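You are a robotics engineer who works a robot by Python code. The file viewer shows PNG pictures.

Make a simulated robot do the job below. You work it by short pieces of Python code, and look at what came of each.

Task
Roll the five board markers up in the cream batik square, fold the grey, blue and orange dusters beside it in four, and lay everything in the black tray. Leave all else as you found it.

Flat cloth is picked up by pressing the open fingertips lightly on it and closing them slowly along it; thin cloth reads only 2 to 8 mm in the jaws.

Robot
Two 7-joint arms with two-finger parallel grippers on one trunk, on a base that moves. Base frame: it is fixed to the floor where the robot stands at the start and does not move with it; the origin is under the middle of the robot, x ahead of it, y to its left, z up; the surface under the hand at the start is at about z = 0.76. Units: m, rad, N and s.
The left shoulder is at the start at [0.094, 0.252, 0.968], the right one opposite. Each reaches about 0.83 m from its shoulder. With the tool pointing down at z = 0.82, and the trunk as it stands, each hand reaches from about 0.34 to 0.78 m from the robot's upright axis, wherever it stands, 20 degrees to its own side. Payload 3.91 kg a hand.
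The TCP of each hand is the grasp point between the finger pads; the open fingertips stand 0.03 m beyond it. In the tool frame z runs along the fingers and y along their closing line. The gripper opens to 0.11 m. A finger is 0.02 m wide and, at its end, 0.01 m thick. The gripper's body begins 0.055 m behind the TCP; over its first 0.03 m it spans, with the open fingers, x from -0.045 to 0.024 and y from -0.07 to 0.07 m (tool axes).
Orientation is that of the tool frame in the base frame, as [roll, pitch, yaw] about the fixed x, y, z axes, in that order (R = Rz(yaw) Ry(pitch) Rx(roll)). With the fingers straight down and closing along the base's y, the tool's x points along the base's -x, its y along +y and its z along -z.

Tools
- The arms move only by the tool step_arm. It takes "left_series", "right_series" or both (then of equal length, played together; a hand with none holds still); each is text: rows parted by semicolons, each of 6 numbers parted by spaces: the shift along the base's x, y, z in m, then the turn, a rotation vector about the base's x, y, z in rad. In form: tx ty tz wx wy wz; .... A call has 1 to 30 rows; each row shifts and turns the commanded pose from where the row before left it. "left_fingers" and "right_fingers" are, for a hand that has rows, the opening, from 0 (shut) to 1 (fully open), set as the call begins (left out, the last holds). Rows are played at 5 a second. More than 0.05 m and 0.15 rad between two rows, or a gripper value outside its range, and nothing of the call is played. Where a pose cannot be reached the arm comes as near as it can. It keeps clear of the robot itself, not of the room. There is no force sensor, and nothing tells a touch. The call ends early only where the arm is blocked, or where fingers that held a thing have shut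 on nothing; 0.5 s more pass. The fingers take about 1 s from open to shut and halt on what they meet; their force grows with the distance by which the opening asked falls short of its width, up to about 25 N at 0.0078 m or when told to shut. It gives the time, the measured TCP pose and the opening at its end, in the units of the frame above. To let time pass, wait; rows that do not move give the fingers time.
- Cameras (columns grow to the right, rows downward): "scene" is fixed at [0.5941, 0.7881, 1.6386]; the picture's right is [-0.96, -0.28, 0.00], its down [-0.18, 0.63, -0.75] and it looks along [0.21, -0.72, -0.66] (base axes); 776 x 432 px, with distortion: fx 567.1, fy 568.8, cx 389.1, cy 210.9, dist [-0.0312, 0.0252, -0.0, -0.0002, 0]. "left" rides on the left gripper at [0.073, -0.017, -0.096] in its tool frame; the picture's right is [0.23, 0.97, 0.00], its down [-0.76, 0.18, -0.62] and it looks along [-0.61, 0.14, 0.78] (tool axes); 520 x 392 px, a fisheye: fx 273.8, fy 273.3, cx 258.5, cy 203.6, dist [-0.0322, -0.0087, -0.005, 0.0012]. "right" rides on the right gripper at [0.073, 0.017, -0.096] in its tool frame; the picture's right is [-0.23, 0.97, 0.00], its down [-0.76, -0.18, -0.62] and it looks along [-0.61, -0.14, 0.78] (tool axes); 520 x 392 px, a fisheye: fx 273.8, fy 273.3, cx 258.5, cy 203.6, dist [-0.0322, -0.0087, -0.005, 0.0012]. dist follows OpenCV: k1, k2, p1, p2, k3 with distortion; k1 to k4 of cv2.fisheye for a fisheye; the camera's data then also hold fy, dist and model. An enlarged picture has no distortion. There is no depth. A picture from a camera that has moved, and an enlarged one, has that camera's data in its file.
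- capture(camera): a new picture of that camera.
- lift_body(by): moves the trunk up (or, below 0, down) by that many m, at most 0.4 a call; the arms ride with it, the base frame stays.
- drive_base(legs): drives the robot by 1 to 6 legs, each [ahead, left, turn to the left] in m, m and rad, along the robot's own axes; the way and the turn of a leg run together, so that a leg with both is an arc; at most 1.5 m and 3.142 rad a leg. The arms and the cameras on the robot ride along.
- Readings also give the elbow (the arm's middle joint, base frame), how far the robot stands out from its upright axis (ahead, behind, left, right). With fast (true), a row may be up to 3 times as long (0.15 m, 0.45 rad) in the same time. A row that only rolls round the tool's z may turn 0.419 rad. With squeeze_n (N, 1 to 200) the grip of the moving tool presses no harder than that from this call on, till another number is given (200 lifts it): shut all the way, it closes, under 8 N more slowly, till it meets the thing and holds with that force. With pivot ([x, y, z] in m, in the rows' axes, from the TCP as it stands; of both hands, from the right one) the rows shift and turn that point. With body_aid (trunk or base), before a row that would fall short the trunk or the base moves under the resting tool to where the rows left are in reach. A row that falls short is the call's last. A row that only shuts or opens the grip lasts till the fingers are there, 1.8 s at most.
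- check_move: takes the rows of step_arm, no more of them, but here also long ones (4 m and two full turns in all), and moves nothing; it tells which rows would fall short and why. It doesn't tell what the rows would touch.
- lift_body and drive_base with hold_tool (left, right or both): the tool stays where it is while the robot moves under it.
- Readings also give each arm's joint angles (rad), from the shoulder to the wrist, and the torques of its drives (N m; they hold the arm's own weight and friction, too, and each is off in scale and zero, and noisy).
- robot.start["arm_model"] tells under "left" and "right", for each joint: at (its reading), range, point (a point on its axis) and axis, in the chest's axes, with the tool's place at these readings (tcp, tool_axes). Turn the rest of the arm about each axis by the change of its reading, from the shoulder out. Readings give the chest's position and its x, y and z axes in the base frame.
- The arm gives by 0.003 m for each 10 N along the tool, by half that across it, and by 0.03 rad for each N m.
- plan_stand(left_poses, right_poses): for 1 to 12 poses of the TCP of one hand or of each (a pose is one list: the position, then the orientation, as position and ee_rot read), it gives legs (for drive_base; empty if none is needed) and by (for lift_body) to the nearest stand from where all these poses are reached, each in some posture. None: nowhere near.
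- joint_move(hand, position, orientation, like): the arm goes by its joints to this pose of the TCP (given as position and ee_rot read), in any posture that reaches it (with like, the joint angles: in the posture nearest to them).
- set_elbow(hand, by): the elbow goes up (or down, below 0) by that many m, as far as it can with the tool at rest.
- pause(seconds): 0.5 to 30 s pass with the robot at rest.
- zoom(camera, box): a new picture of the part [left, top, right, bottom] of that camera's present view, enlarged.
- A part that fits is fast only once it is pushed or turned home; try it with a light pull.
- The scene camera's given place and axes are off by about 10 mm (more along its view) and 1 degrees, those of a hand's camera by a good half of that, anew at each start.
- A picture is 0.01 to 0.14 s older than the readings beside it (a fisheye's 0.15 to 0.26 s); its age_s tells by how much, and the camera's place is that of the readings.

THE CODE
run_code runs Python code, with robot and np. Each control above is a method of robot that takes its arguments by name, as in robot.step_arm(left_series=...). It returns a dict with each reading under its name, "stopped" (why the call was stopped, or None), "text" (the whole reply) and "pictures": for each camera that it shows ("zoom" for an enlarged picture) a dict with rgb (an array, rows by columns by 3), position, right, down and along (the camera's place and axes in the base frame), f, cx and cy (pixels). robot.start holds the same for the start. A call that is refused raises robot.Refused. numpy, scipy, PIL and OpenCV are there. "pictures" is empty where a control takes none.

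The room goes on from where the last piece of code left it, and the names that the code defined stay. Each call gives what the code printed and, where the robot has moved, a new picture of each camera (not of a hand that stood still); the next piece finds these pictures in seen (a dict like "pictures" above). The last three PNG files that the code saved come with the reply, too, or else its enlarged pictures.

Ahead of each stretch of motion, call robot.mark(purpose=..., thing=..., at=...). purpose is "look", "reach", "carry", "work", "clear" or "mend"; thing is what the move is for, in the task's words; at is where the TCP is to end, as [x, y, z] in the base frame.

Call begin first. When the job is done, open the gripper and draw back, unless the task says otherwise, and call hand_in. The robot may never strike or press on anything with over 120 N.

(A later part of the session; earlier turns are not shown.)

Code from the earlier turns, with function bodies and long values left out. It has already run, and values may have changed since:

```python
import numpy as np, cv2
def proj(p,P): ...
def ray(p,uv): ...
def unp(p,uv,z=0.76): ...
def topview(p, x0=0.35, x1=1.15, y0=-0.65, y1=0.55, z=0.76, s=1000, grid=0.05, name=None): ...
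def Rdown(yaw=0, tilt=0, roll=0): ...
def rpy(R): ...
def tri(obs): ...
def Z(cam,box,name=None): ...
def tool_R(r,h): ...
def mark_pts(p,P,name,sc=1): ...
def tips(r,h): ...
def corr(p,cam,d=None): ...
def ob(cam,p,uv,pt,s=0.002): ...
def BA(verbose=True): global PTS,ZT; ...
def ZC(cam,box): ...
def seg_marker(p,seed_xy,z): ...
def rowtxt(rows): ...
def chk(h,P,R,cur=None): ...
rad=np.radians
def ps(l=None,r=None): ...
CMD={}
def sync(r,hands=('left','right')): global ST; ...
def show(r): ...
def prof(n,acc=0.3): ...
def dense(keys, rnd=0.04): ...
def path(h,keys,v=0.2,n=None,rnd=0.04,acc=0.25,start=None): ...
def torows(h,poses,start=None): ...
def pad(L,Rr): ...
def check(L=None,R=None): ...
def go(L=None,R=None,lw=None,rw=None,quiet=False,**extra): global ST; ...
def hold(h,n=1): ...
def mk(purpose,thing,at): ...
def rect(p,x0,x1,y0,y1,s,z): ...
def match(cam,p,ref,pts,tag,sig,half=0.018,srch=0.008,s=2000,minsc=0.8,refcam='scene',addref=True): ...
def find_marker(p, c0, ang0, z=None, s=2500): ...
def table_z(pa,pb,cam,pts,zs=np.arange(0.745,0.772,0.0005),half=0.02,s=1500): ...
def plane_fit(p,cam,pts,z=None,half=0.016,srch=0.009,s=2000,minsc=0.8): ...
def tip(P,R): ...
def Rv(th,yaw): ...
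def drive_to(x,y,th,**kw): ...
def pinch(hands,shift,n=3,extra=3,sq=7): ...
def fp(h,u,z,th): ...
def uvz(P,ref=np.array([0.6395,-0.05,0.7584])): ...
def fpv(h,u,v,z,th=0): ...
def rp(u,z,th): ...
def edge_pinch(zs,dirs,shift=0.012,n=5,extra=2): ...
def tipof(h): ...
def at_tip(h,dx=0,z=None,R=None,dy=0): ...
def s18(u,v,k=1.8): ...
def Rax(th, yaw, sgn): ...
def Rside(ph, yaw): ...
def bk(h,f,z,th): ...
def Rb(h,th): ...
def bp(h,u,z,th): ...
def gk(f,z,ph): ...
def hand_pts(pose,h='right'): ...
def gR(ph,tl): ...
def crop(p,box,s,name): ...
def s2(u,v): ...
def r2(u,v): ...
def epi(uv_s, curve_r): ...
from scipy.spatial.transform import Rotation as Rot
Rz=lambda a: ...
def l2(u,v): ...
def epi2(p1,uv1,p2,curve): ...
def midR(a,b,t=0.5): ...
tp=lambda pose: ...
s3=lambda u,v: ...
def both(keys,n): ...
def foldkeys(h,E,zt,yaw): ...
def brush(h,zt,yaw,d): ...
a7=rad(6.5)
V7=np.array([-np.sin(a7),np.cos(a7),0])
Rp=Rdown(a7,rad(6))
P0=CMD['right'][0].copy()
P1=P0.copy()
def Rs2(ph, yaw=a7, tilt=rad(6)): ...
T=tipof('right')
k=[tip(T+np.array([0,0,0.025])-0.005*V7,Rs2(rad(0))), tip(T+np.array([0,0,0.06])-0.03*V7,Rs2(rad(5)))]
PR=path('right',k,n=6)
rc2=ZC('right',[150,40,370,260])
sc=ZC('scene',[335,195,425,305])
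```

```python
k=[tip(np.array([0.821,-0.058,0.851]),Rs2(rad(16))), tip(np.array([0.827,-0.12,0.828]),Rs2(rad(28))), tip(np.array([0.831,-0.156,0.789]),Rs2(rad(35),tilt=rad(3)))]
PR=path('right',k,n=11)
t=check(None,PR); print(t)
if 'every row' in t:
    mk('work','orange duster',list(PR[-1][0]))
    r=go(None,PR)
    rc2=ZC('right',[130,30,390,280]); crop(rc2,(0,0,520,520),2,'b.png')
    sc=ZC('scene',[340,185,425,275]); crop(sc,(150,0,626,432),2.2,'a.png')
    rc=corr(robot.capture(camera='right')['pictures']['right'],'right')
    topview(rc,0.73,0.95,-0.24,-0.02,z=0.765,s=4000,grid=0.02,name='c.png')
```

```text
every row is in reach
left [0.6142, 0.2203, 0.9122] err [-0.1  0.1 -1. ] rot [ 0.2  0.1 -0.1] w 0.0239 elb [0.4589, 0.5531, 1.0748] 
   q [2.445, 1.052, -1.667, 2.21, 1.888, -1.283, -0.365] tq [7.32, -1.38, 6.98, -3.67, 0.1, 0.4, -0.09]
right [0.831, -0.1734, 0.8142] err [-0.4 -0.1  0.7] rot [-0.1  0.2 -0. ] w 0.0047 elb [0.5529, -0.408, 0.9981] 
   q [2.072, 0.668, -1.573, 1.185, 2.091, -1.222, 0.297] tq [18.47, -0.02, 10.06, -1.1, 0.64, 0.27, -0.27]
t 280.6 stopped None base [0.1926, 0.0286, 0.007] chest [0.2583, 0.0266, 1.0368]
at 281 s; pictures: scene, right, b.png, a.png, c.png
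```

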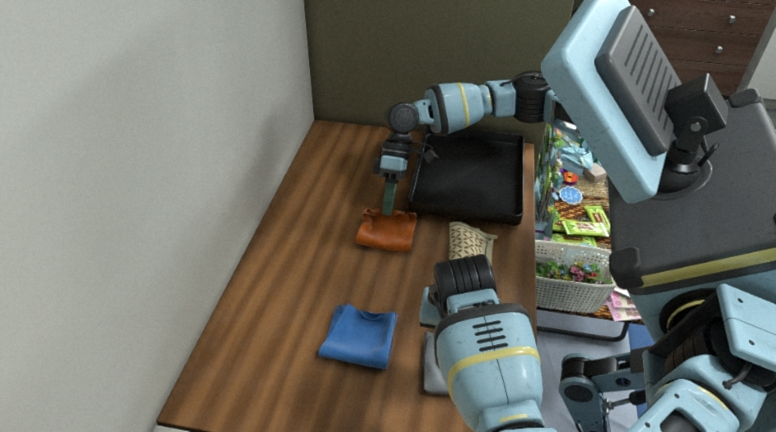

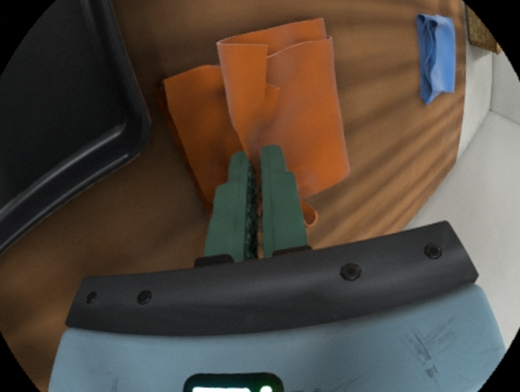

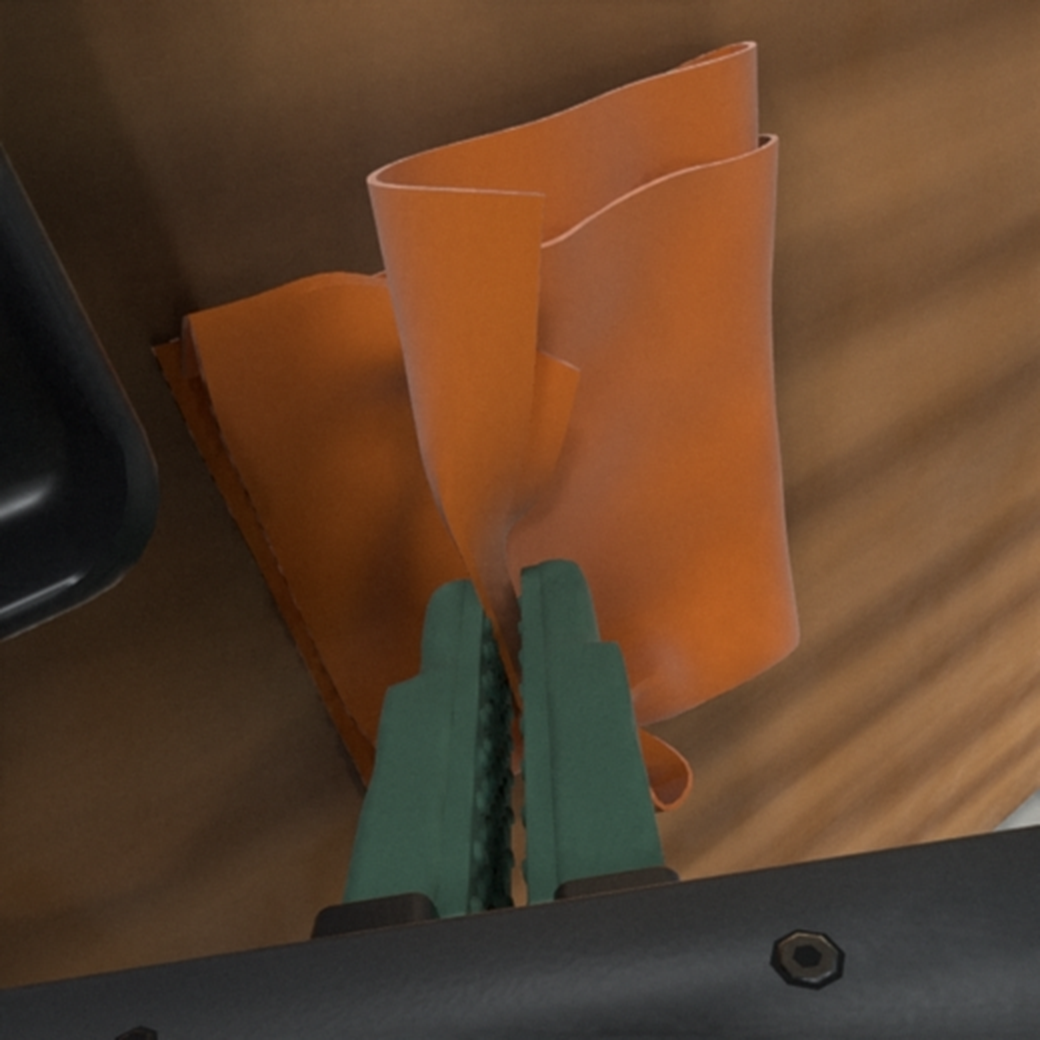

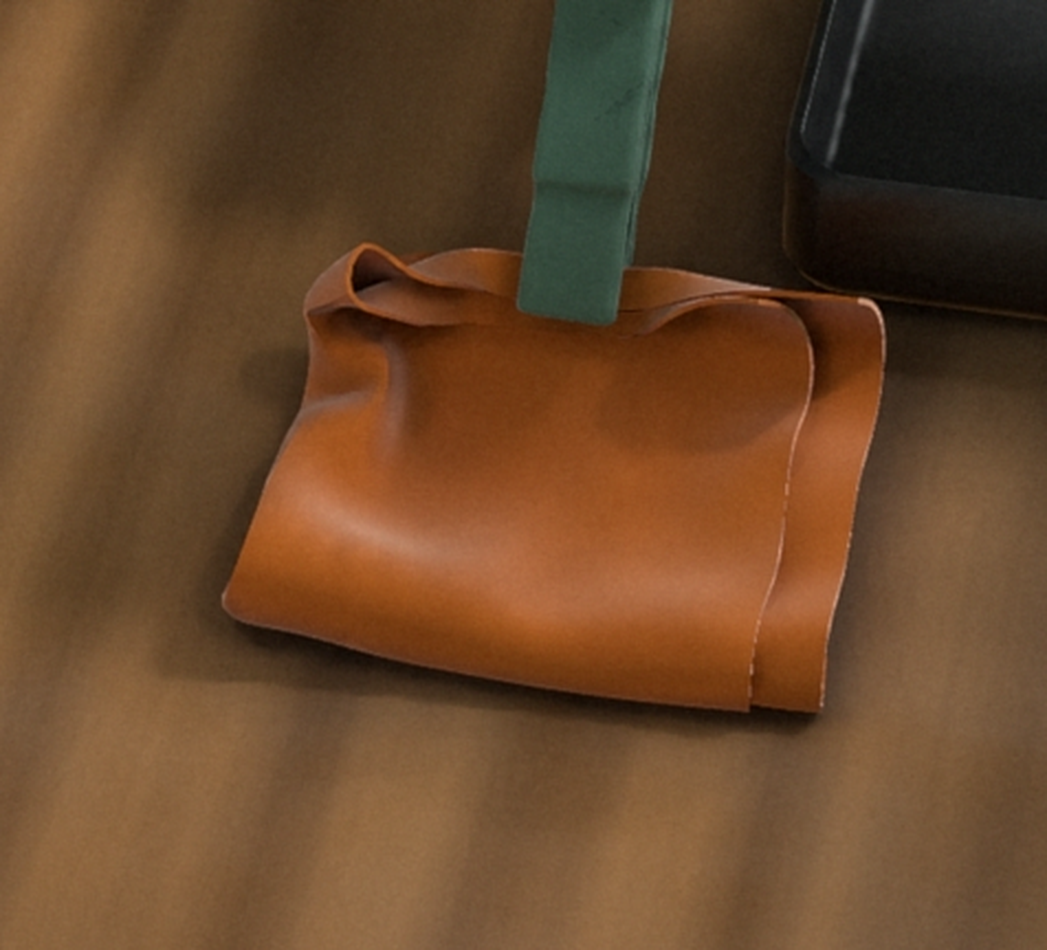

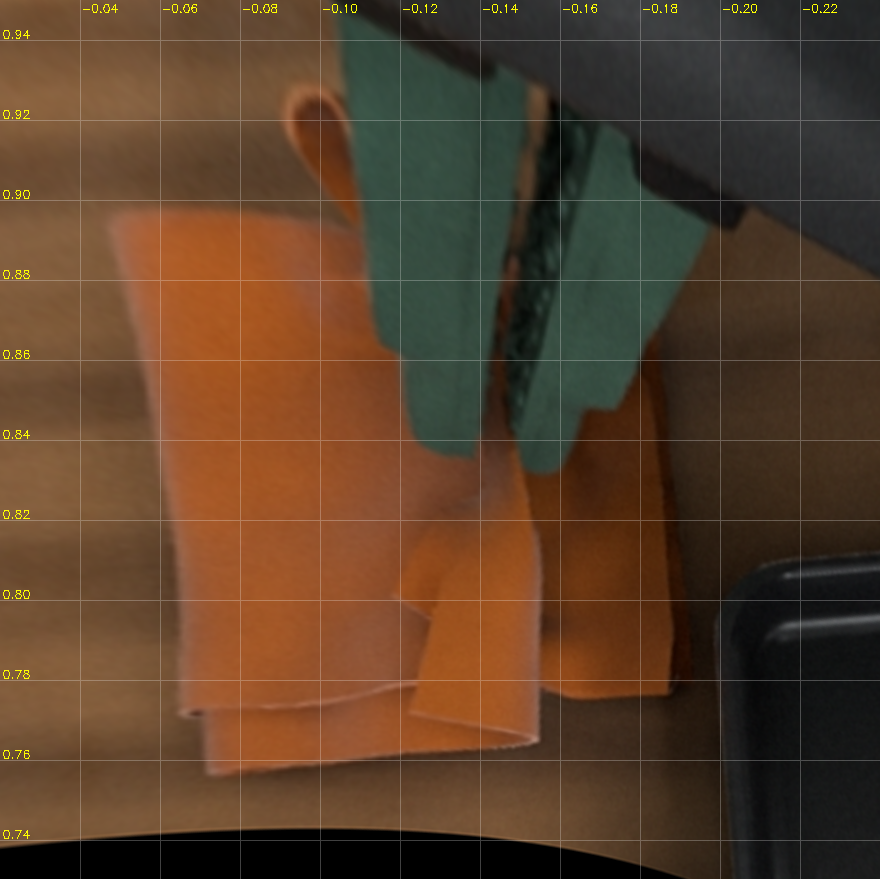

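```python
k=[tip(np.array([0.831,-0.156,0.789]),Rs2(rad(28),tilt=rad(3))), tip(np.array([0.831,-0.155,0.785]),Rs2(rad(8),tilt=rad(3)))]
PR=hold('right',1)+path('right',k,n=5)
mk('clear','orange duster',list(PR[-1][0]))
r=go(None,PR,rw=0.034)
rc2=ZC('right',[130,30,390,280]); crop(rc2,(0,0,520,520),2,'b.png')
sc=ZC('scene',[340,185,425,275]); crop(sc,(150,0,626,432),2.2,'a.png')
```

```text
left [0.6142, 0.2202, 0.9122] err [-0.1 -0.  -1. ] rot [ 0.2  0.1 -0.1] w 0.0239 elb [0.4589, 0.5531, 1.0748] 
   q [2.445, 1.052, -1.667, 2.21, 1.888, -1.283, -0.365] tq [7.39, -0.92, 7.0, -3.8, 0.11, 0.42, -0.09]
right [0.8297, -0.1599, 0.8152] err [-0.2 -0.6  0.5] rot [-0.   0.2  0. ] w 0.0338 elb [0.577, -0.3679, 1.045] 
   q [2.253, 0.527, -1.791, 1.274, 1.782, -1.304, 0.6] tq [19.02, -1.39, 10.21, -2.39, 0.37, 0.19, -0.36]
t 282.7 stopped None base [0.1926, 0.0285, 0.007] chest [0.2583, 0.0265, 1.0372]
at 283 s; pictures: scene, right, b.png, a.png
```

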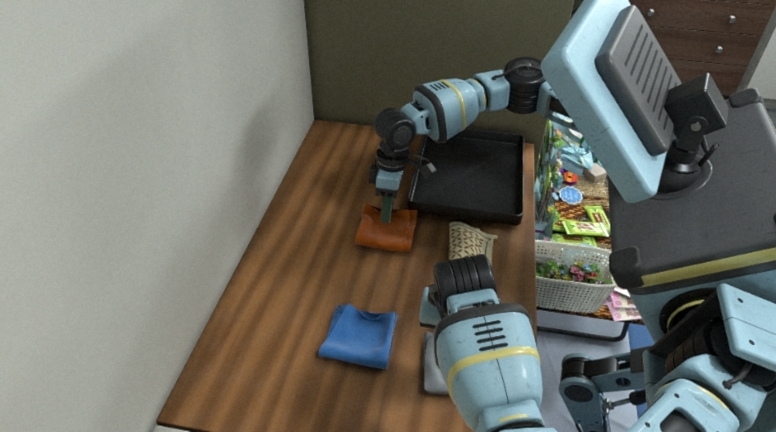

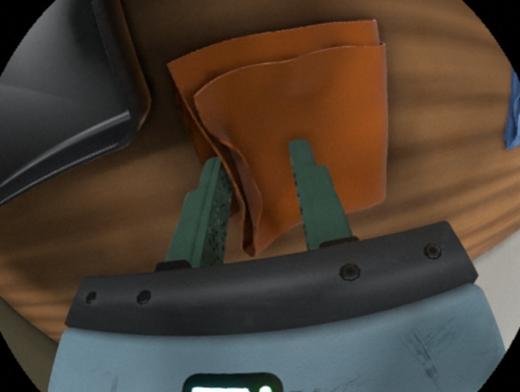

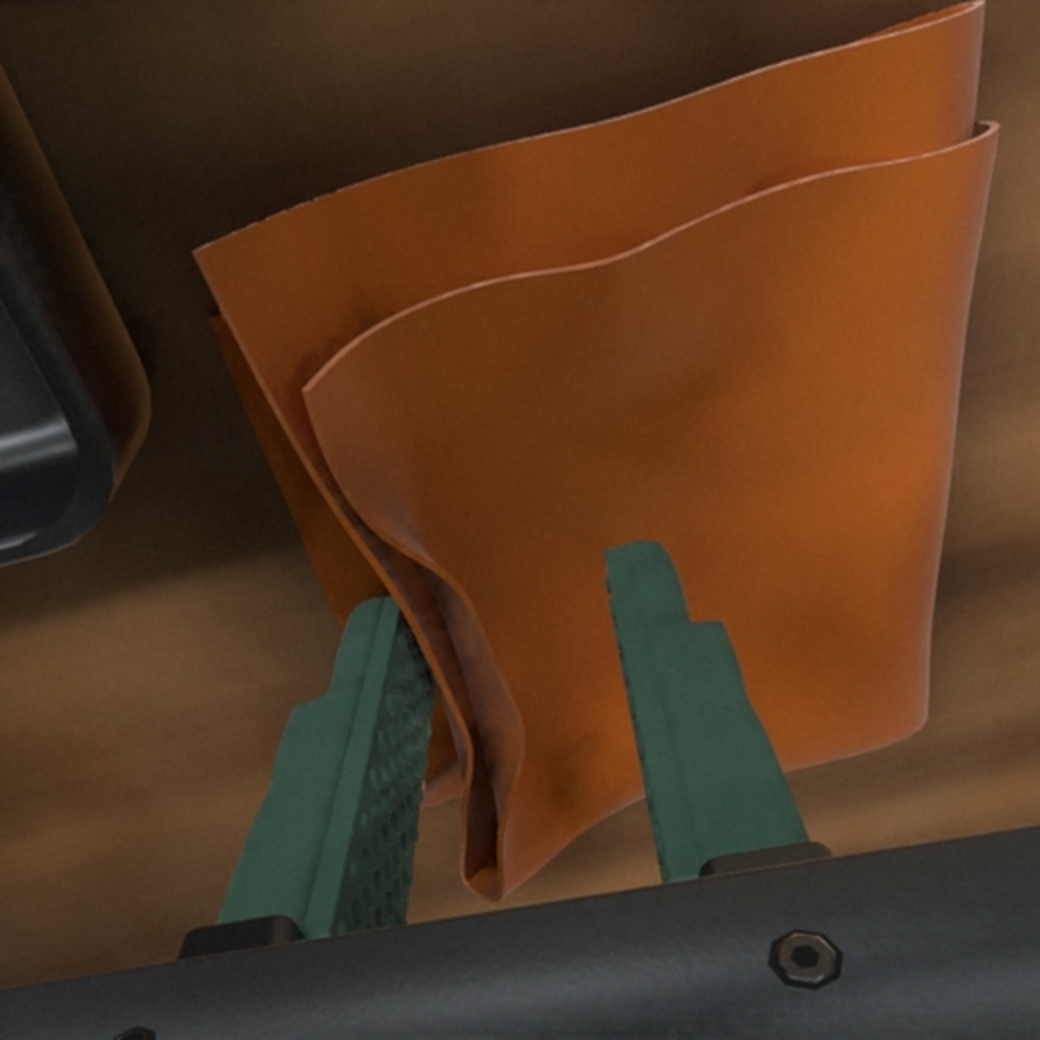

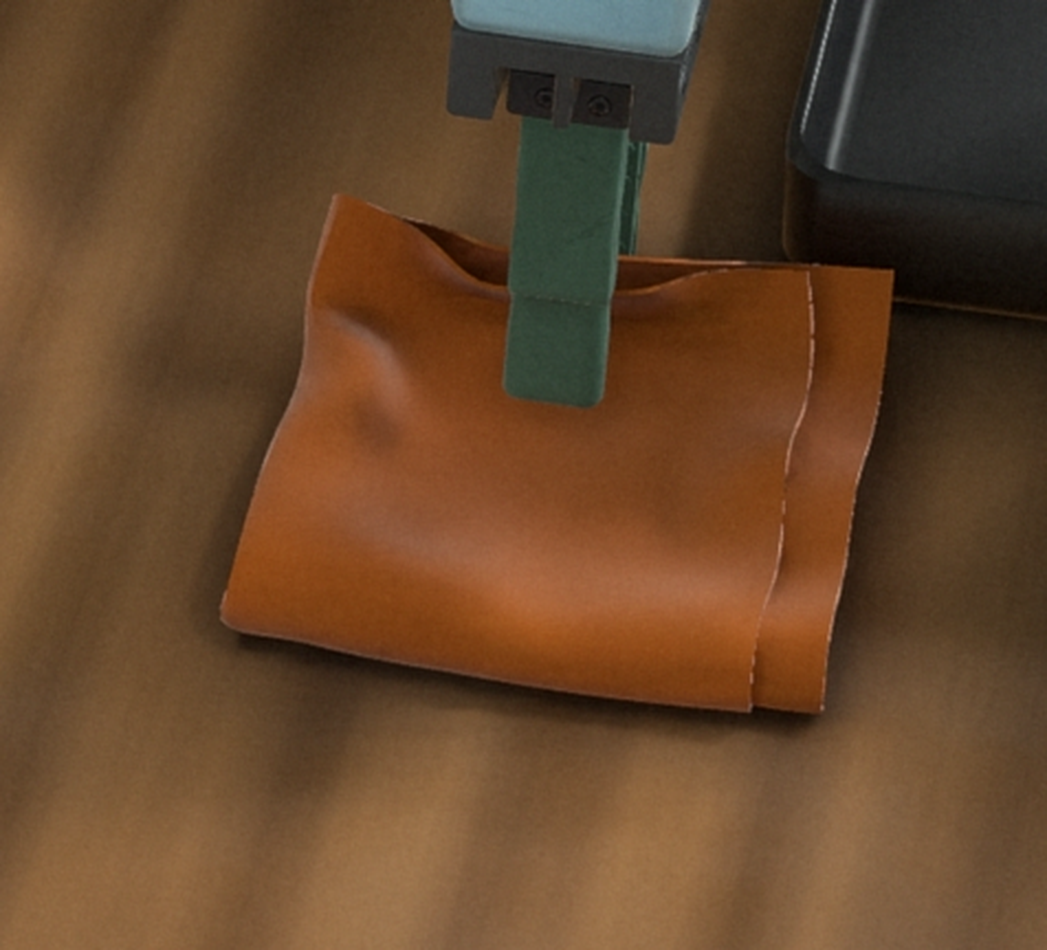

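```python
T=np.array([0.832,-0.155,0])
k=[]
for s,z,ph in [(0.012,0.782,2),(0.03,0.779,-4),(0.052,0.778,-6),(0.062,0.80,-5),(0.045,0.835,-3),(-0.02,0.84,0),(-0.075,0.815,0)]:
    P=T-V7*s; P[2]=z; k.append(tip(P,Rs2(rad(ph),tilt=rad(3))))
PR=path('right',k,n=17,rnd=0.012)
t=check(None,PR); print(t)
if 'every row' in t:
    mk('work','orange duster',list(PR[-1][0]))
    r=go(None,PR)
    sc=ZC('scene',[340,185,425,275]); crop(sc,(150,0,626,432),2.2,'a.png')
    rc=corr(robot.capture(camera='right')['pictures']['right'],'right')
    topview(rc,0.73,0.95,-0.22,0.0,z=0.768,s=4000,grid=0.02,name='c.png')
```

```text
every row is in reach
left [0.6141, 0.2202, 0.9121] err [-0.2 -0.  -1.1] rot [ 0.2  0.2 -0.2] w 0.0239 elb [0.4588, 0.5529, 1.076] 
   q [2.44, 1.052, -1.67, 2.21, 1.883, -1.278, -0.367] tq [7.59, -0.64, 7.21, -3.78, 0.11, 0.33, -0.19]
right [0.8216, -0.0808, 0.846] err [-0.3 -0.1  1. ] rot [-0.2 -0.2 -0. ] w 0.0338 elb [0.597, -0.2999, 1.0742] 
   q [2.335, 0.314, -1.836, 1.243, 1.749, -1.386, 0.787] tq [19.08, -0.69, 9.71, -2.68, 0.17, 0.15, -0.27]
t 286.5 stopped None base [0.1926, 0.0285, 0.007] chest [0.258, 0.0265, 1.0392]
at 287 s; pictures: scene, right, a.png, c.png
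```

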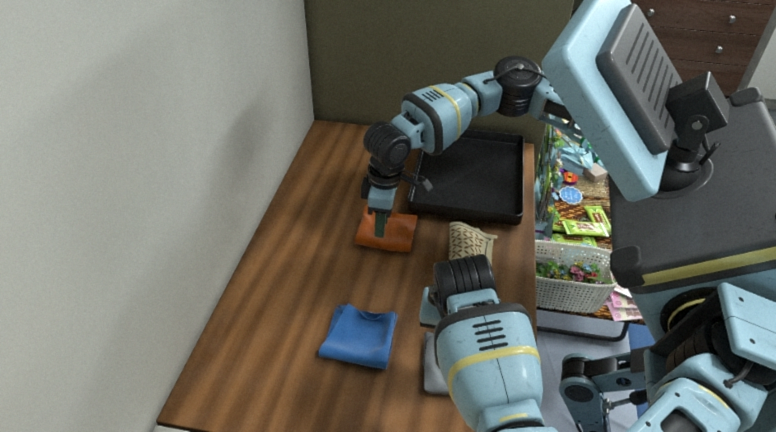

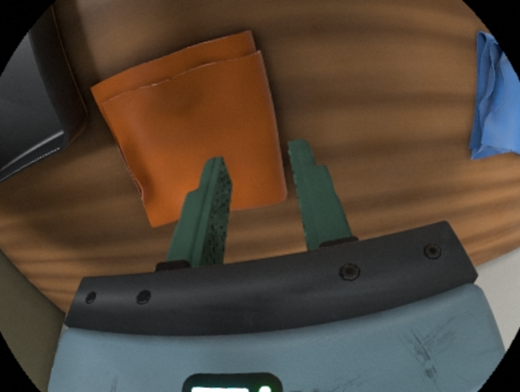

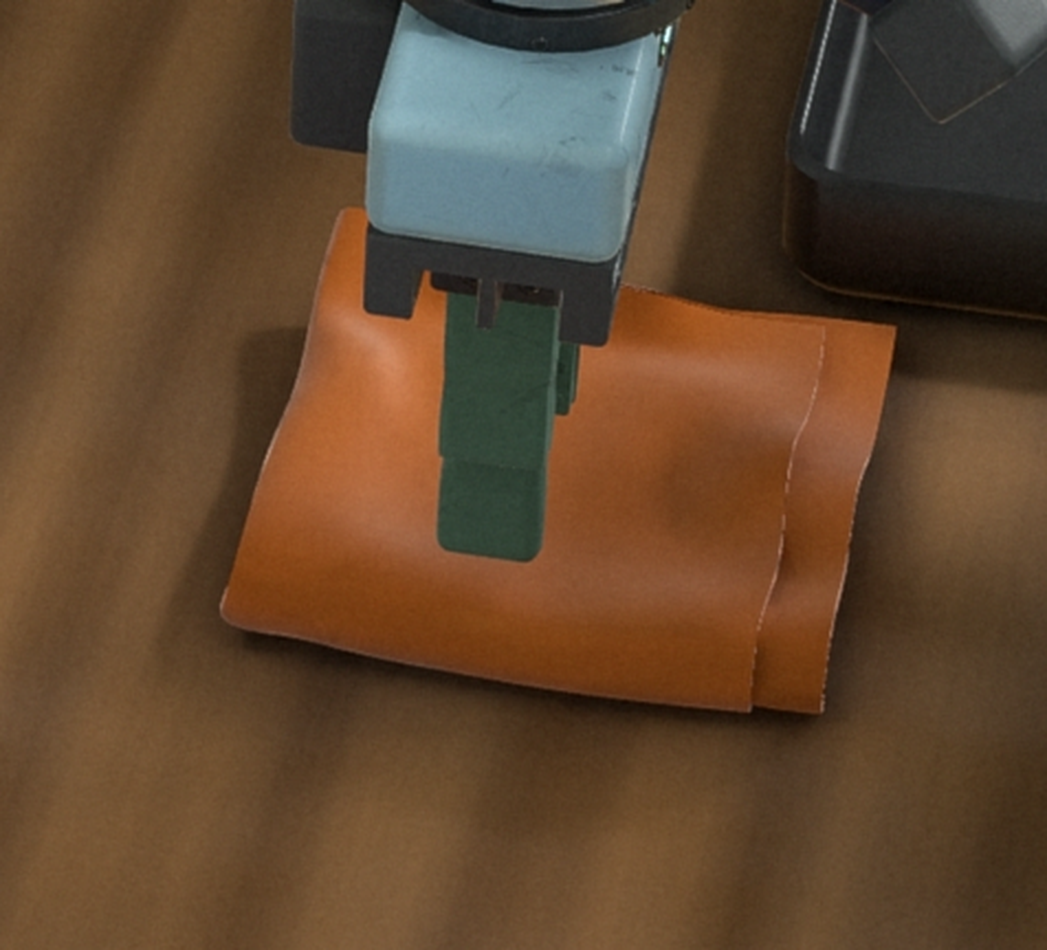

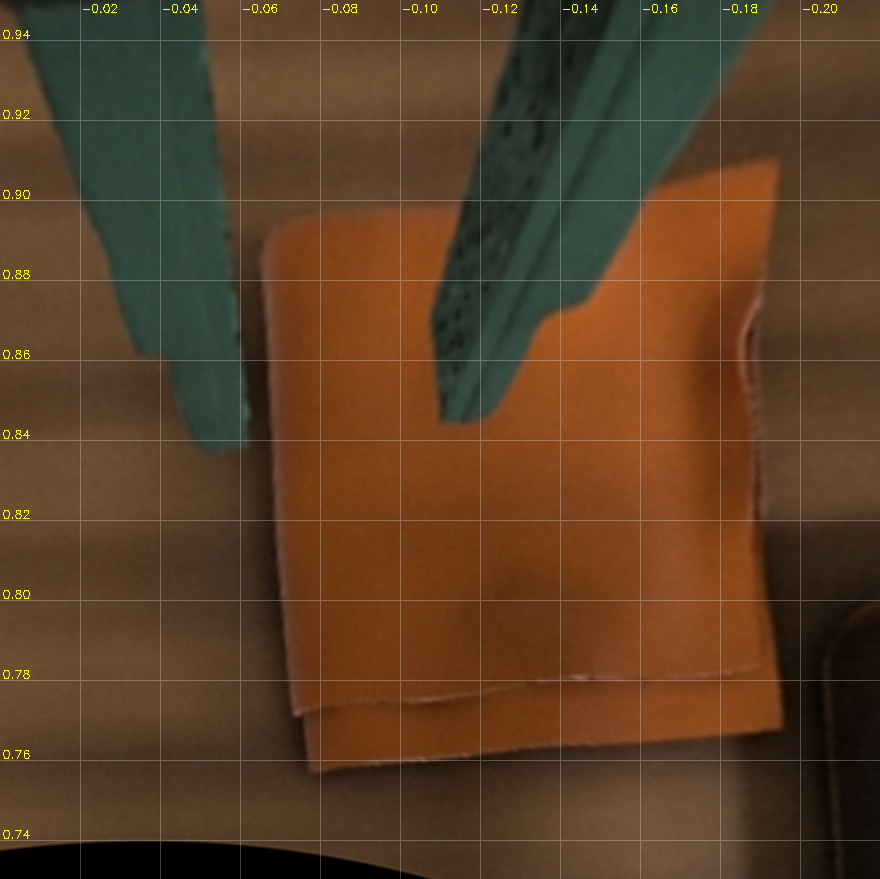

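```python
a5=rad(5.0); V5=np.array([-np.sin(a5),np.cos(a5),0]); U5=np.array([np.cos(a5),np.sin(a5),0])
Rq=Rs2(rad(-7),yaw=a5,tilt=rad(2))
Pq=np.array([0.829,-0.0815,0.7665])
PR=path('right',[tip(Pq+np.array([0,0,0.025]),Rq),tip(Pq,Rq)],n=6)
mk('reach','orange duster',list(PR[-1][0]))
r=go(None,PR,rw=0.036)
rc2=ZC('right',[150,40,370,260]); crop(rc2,(0,0,520,520),2,'b.png')
```

```text
left [0.614, 0.2202, 0.9123] err [-0.3 -0.  -0.9] rot [ 0.2  0.1 -0.1] w 0.0239 elb [0.4588, 0.5529, 1.076] 
   q [2.44, 1.052, -1.67, 2.21, 1.883, -1.278, -0.365] tq [7.03, -1.2, 7.52, -4.17, 0.12, 0.43, -0.14]
right [0.8271, -0.0779, 0.7985] err [-0.5  0.1  2.2] rot [ 0.1 -0.   0. ] w 0.0364 elb [0.6052, -0.2691, 1.0509] 
   q [2.264, 0.218, -1.892, 1.141, 1.674, -1.403, 0.817] tq [18.07, -1.34, 8.8, -2.69, 0.27, 0.14, -0.34]
t 288.0 stopped None base [0.1926, 0.0285, 0.007] chest [0.2579, 0.0265, 1.0393]
at 288 s; pictures: scene, right, b.png
```

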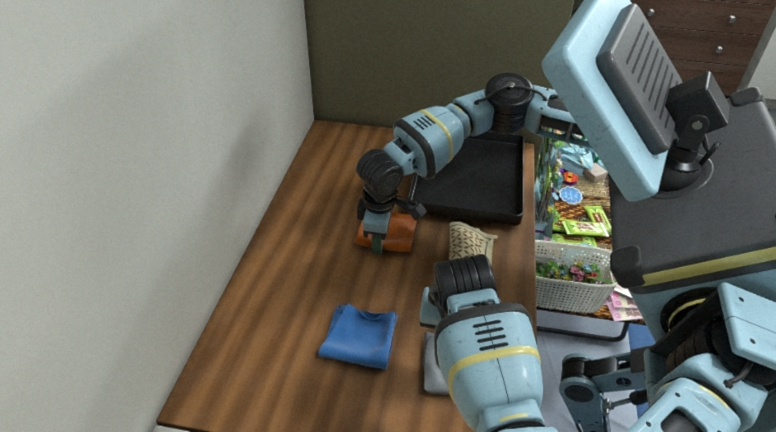

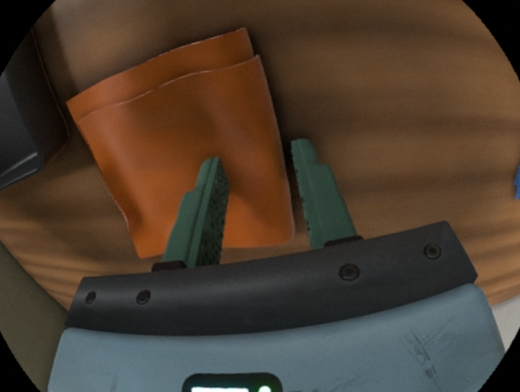

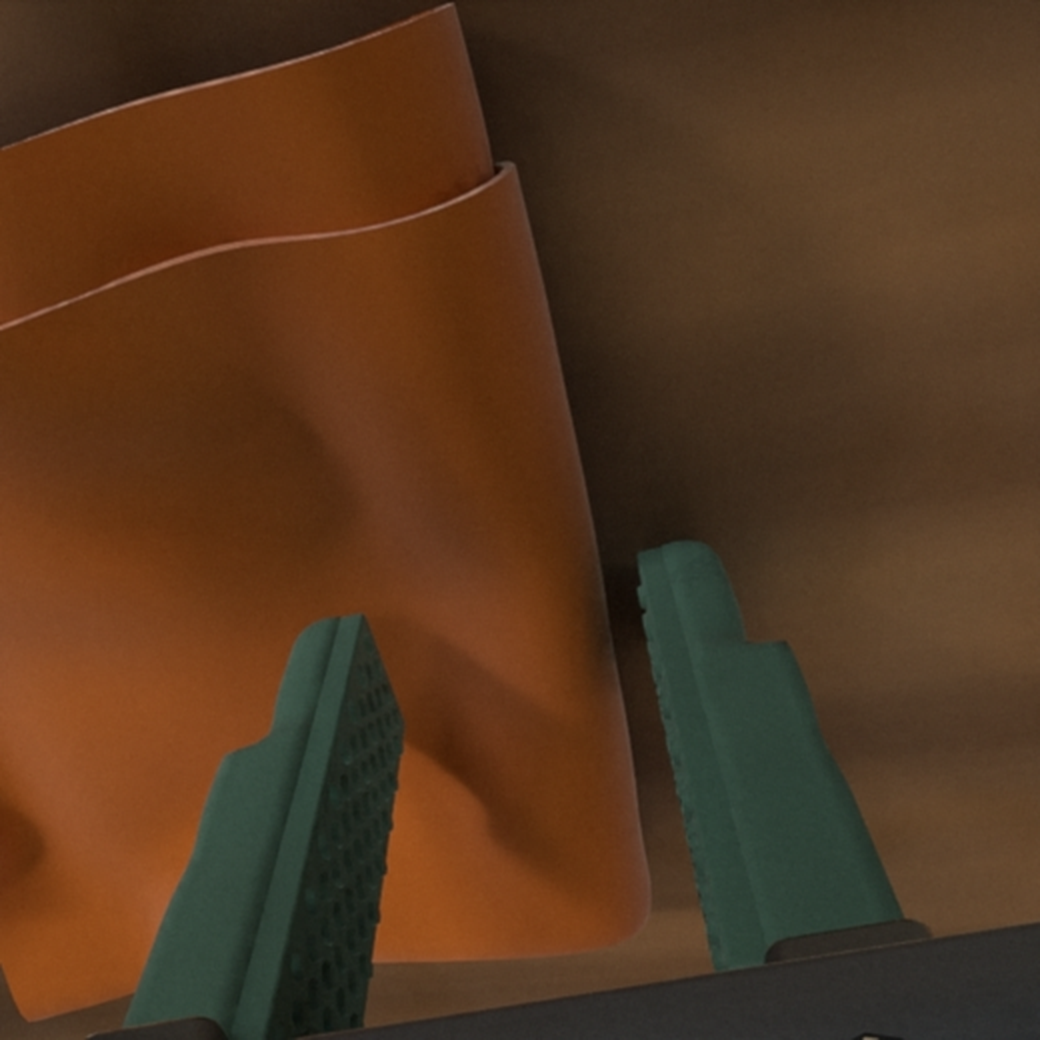

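```python
z0=CMD['right'][0][2]
r=edge_pinch({'right':z0-0.0005}, -V5, shift=0.013)
rc2=ZC('right',[150,40,370,260]); crop(rc2,(0,0,520,520),2,'b.png')
sc=ZC('scene',[340,185,425,275]); crop(sc,(150,0,626,432),2.2,'a.png')
sc=ZC('scene',[400,115,535,235]); crop(sc,(100,0,676,432),2,'c.png')
```

```text
left [0.614, 0.2204, 0.9122] err [-0.3  0.2 -1. ] rot [ 0.2  0.1 -0.1] w 0.0239 elb [0.4589, 0.553, 1.0742] 
   q [2.447, 1.052, -1.665, 2.21, 1.89, -1.285, -0.365] tq [7.42, -1.62, 7.15, -3.66, 0.13, 0.41, -0.12]
right [0.8284, -0.0907, 0.7973] err [-0.4  0.2  1.5] rot [-0.4  0.1 -0.1] w 0.0161 elb [0.604, -0.277, 1.0541] 
   q [2.29, 0.239, -1.925, 1.157, 1.698, -1.393, 0.805] tq [18.49, -0.87, 7.76, -3.23, 0.05, -0.1, -0.27]
t 289.9 stopped None base [0.1926, 0.0285, 0.007] chest [0.2585, 0.0263, 1.0361]
at 290 s; pictures: scene, right, b.png, a.png, c.png
```

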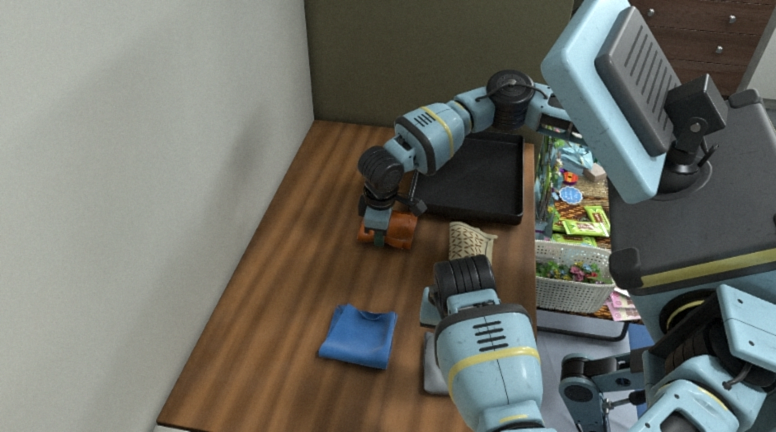

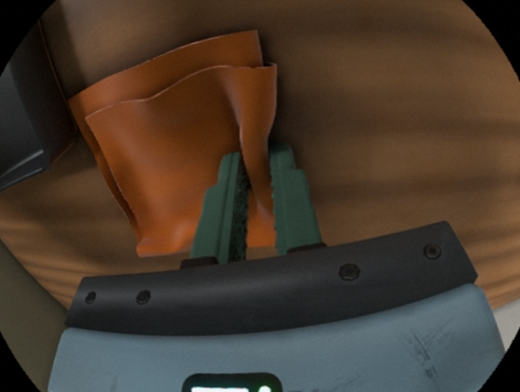

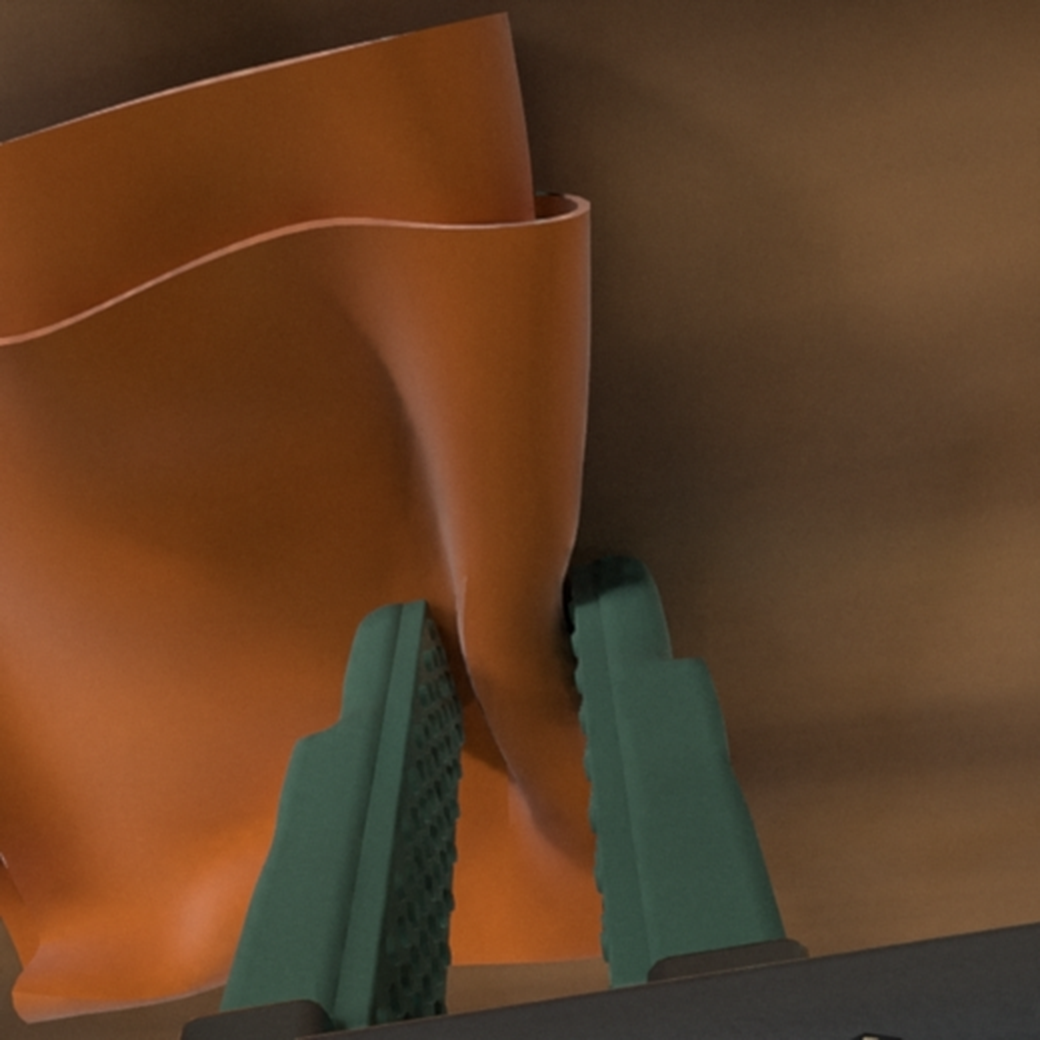

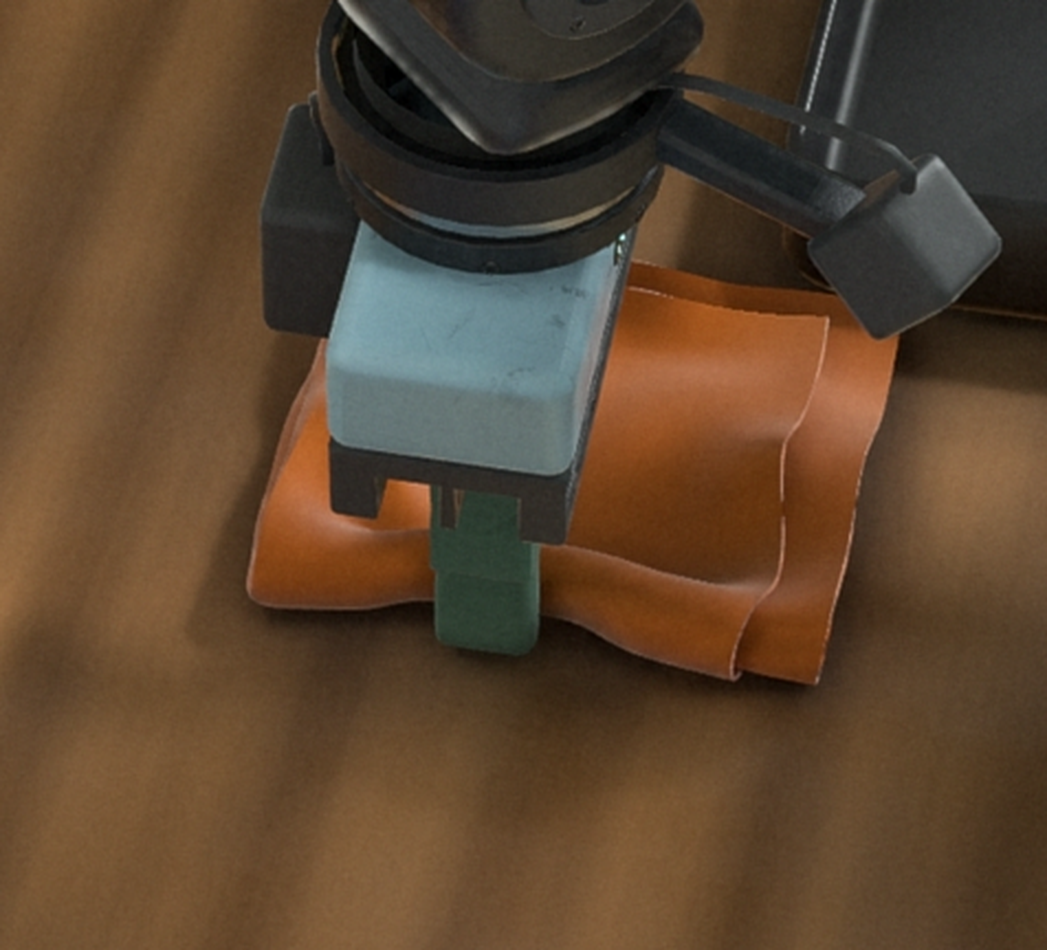

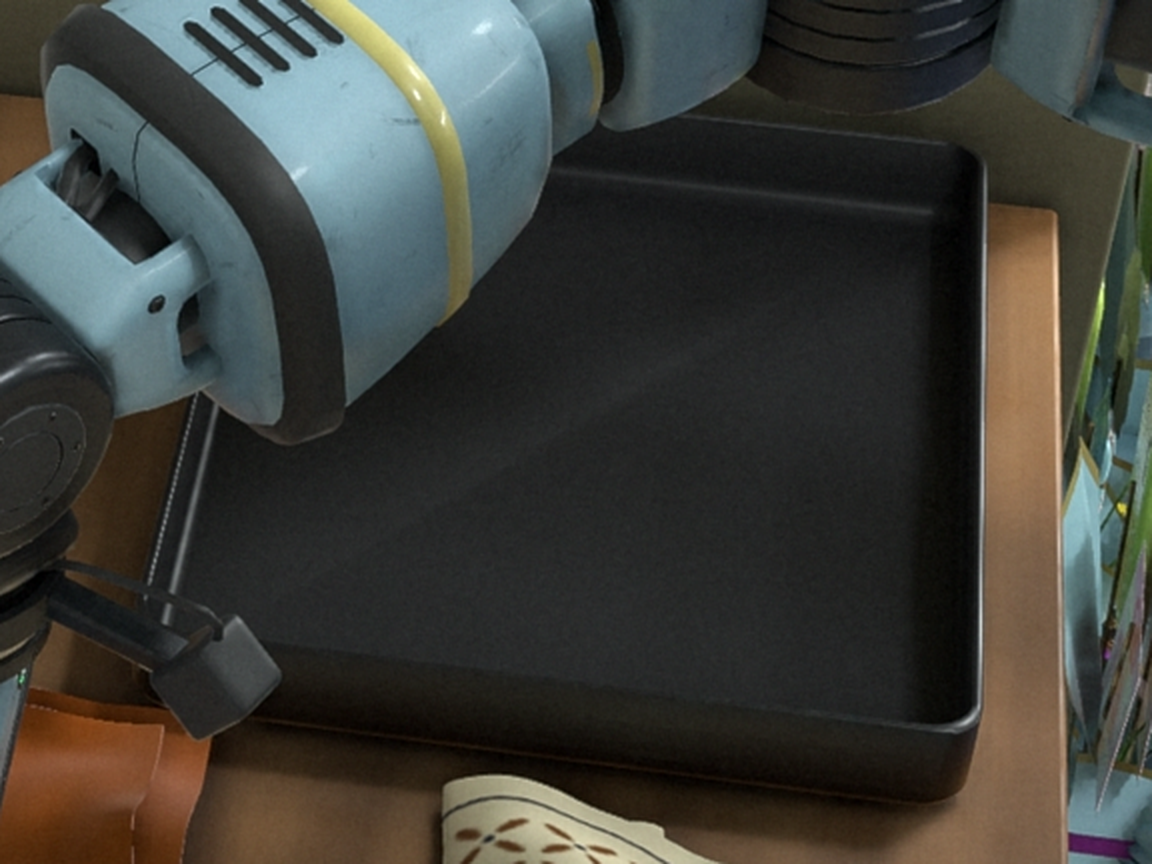

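```python
T=tipof('right')
mk('carry','orange duster',[0.73,-0.44,0.80])
r=go(None,hold('right',3),rw=0.0,squeeze_n=15,quiet=True); print(r['right_width'])
PR=path('right',[tip(T+np.array([0,0,0.03])-0.003*V5,Rq), tip(T+np.array([0,0,0.075])-0.02*V5,Rs2(rad(-12),yaw=a5,tilt=rad(2)))],n=6)
r=go(None,PR)
rc2=ZC('right',[110,20,370,260]); crop(rc2,(0,0,520,520),2,'b.png')
sc=ZC('scene',[340,175,425,265]); crop(sc,(150,0,626,432),2.2,'a.png')
```

```text
0.0104
left [0.6142, 0.2204, 0.9121] err [-0.1  0.2 -1.1] rot [ 0.2  0.2 -0.1] w 0.0239 elb [0.459, 0.553, 1.075] 
   q [2.445, 1.052, -1.667, 2.21, 1.888, -1.283, -0.365] tq [7.51, -1.35, 7.24, -3.94, 0.11, 0.47, -0.18]
right [0.83, -0.1086, 0.8719] err [-0.3 -0.3  1.6] rot [-0.2 -0.1  0.2] w 0.0101 elb [0.5969, -0.28, 1.0959] 
   q [2.417, 0.248, -1.918, 1.168, 1.728, -1.534, 0.775] tq [19.65, -0.6, 9.27, -3.2, 0.01, -0.11, -0.28]
t 292.9 stopped None base [0.1926, 0.0285, 0.007] chest [0.2586, 0.0266, 1.0369]
at 293 s; pictures: scene, right, b.png, a.png
```

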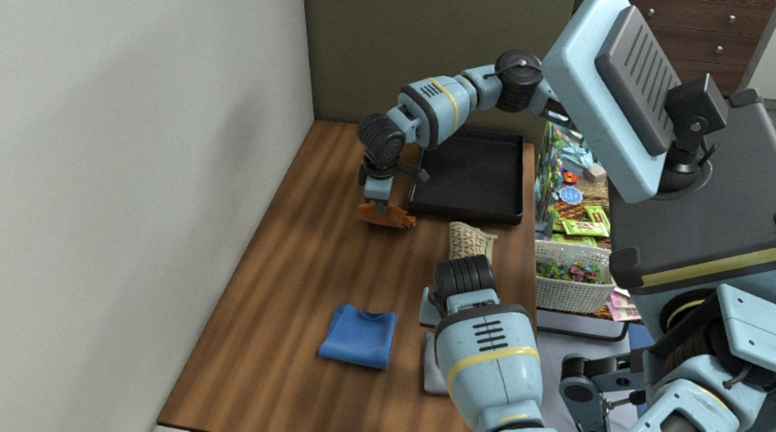

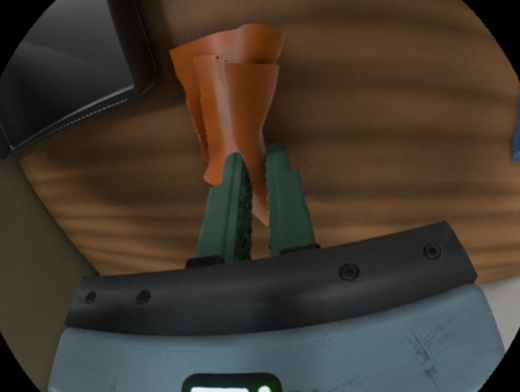

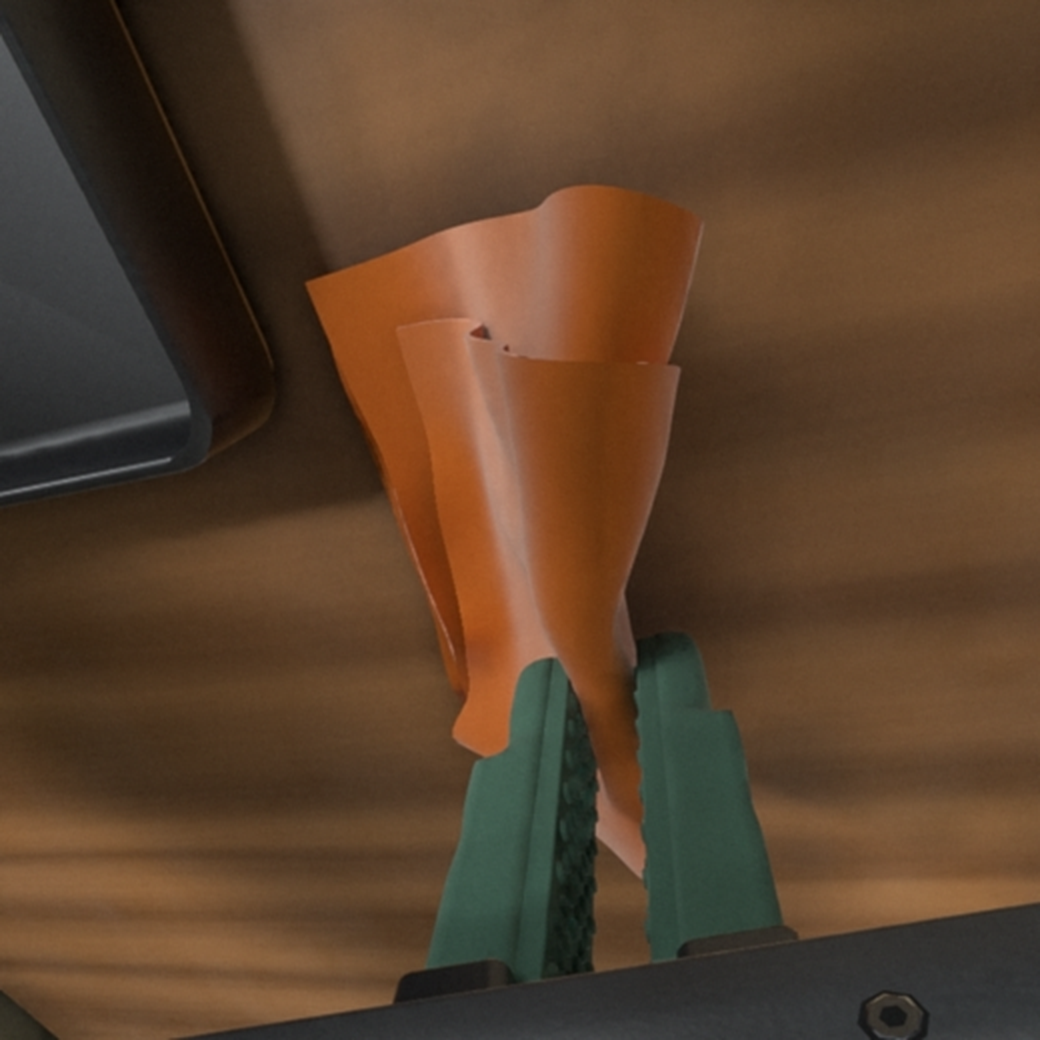

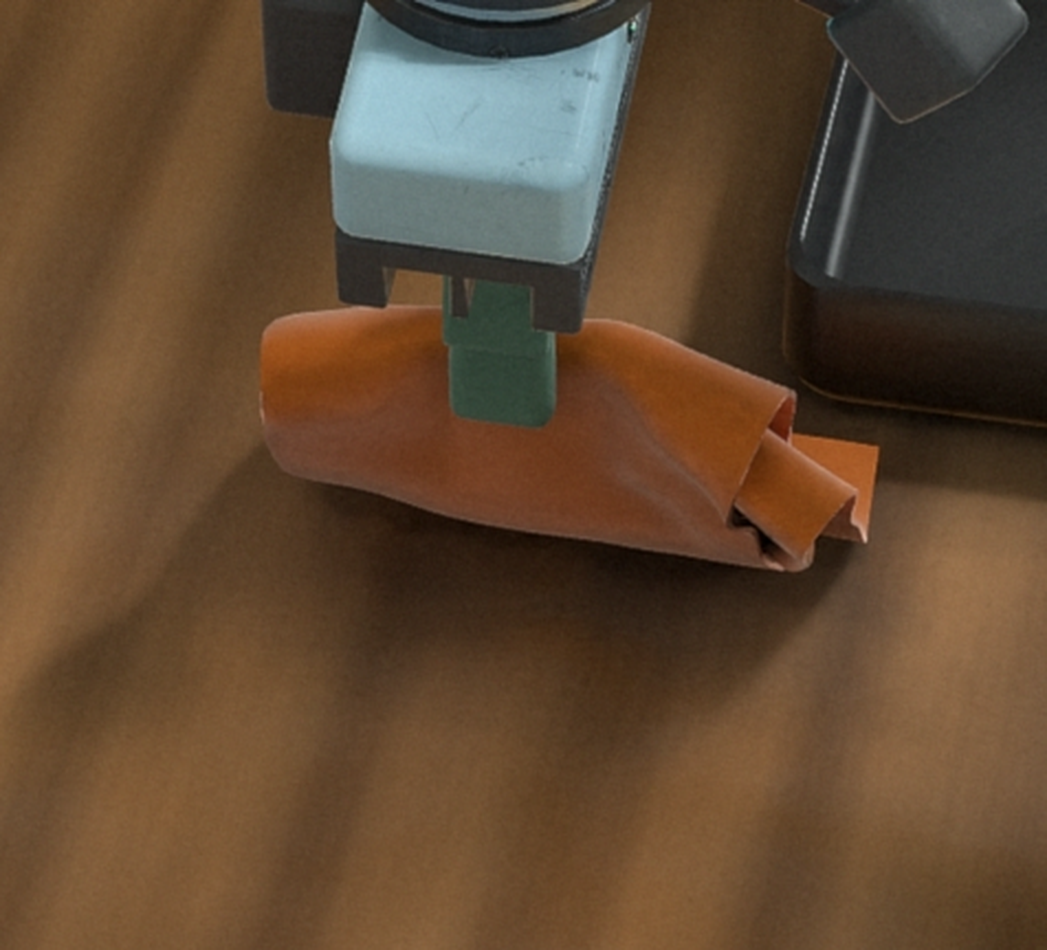

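```python
at=rad(4.8); UT=np.array([np.cos(at),np.sin(at),0]); VT=np.array([np.sin(at),-np.cos(at),0])
def TP(u,v,z): return np.array([0.532,-0.236,0])+UT*u+VT*v+np.array([0,0,z])
Rt=lambda ph,tl=0: Rs2(rad(ph),yaw=at,tilt=rad(tl))
k=[tip(np.array([0.82,-0.15,0.915]),Rt(-15,2)), tip(TP(0.21,0.08,0.935),Rt(-22)), tip(TP(0.186,0.21,0.915),Rt(-32)), tip(TP(0.185,0.255,0.89),Rt(-36))]
PR=path('right',k,v=0.17)
t=check(None,PR); print(len(PR),t)
if 'every row' in t:
    mk('carry','orange duster',list(PR[-1][0]))
    r=go(None,PR)
    robot.pause(seconds=0.5)
    rc=corr(robot.capture(camera='right')['pictures']['right'],'right')
    topview(rc,0.58,0.88,-0.62,-0.28,z=0.768,s=2800,grid=0.05,name='c.png')
    sc=ZC('scene',[390,90,535,235]); crop(sc,(100,0,676,432),2,'a.png')
```

```text
16 every row is in reach
left [0.6142, 0.2204, 0.9121] err [-0.1  0.2 -1.1] rot [ 0.2  0.2 -0.1] w 0.0239 elb [0.459, 0.553, 1.075] 
   q [2.442, 1.052, -1.669, 2.21, 1.887, -1.281, -0.365] tq [8.01, -1.25, 7.34, -3.35, 0.09, 0.5, -0.16]
right [0.7363, -0.4567, 0.9151] err [0.1 0.4 0.8] rot [ 0.1  0.  -0.1] w 0.0101 elb [0.4581, -0.4931, 1.1079] 
   q [2.665, 1.005, -2.124, 1.691, 1.269, -1.733, 0.51] tq [14.0, -5.91, 10.18, -2.79, -0.37, -0.24, -0.32]
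t 296.6 stopped None base [0.1926, 0.0286, 0.007] chest [0.2583, 0.0265, 1.0382]
at 297 s; pictures: scene, right, c.png, a.png
```

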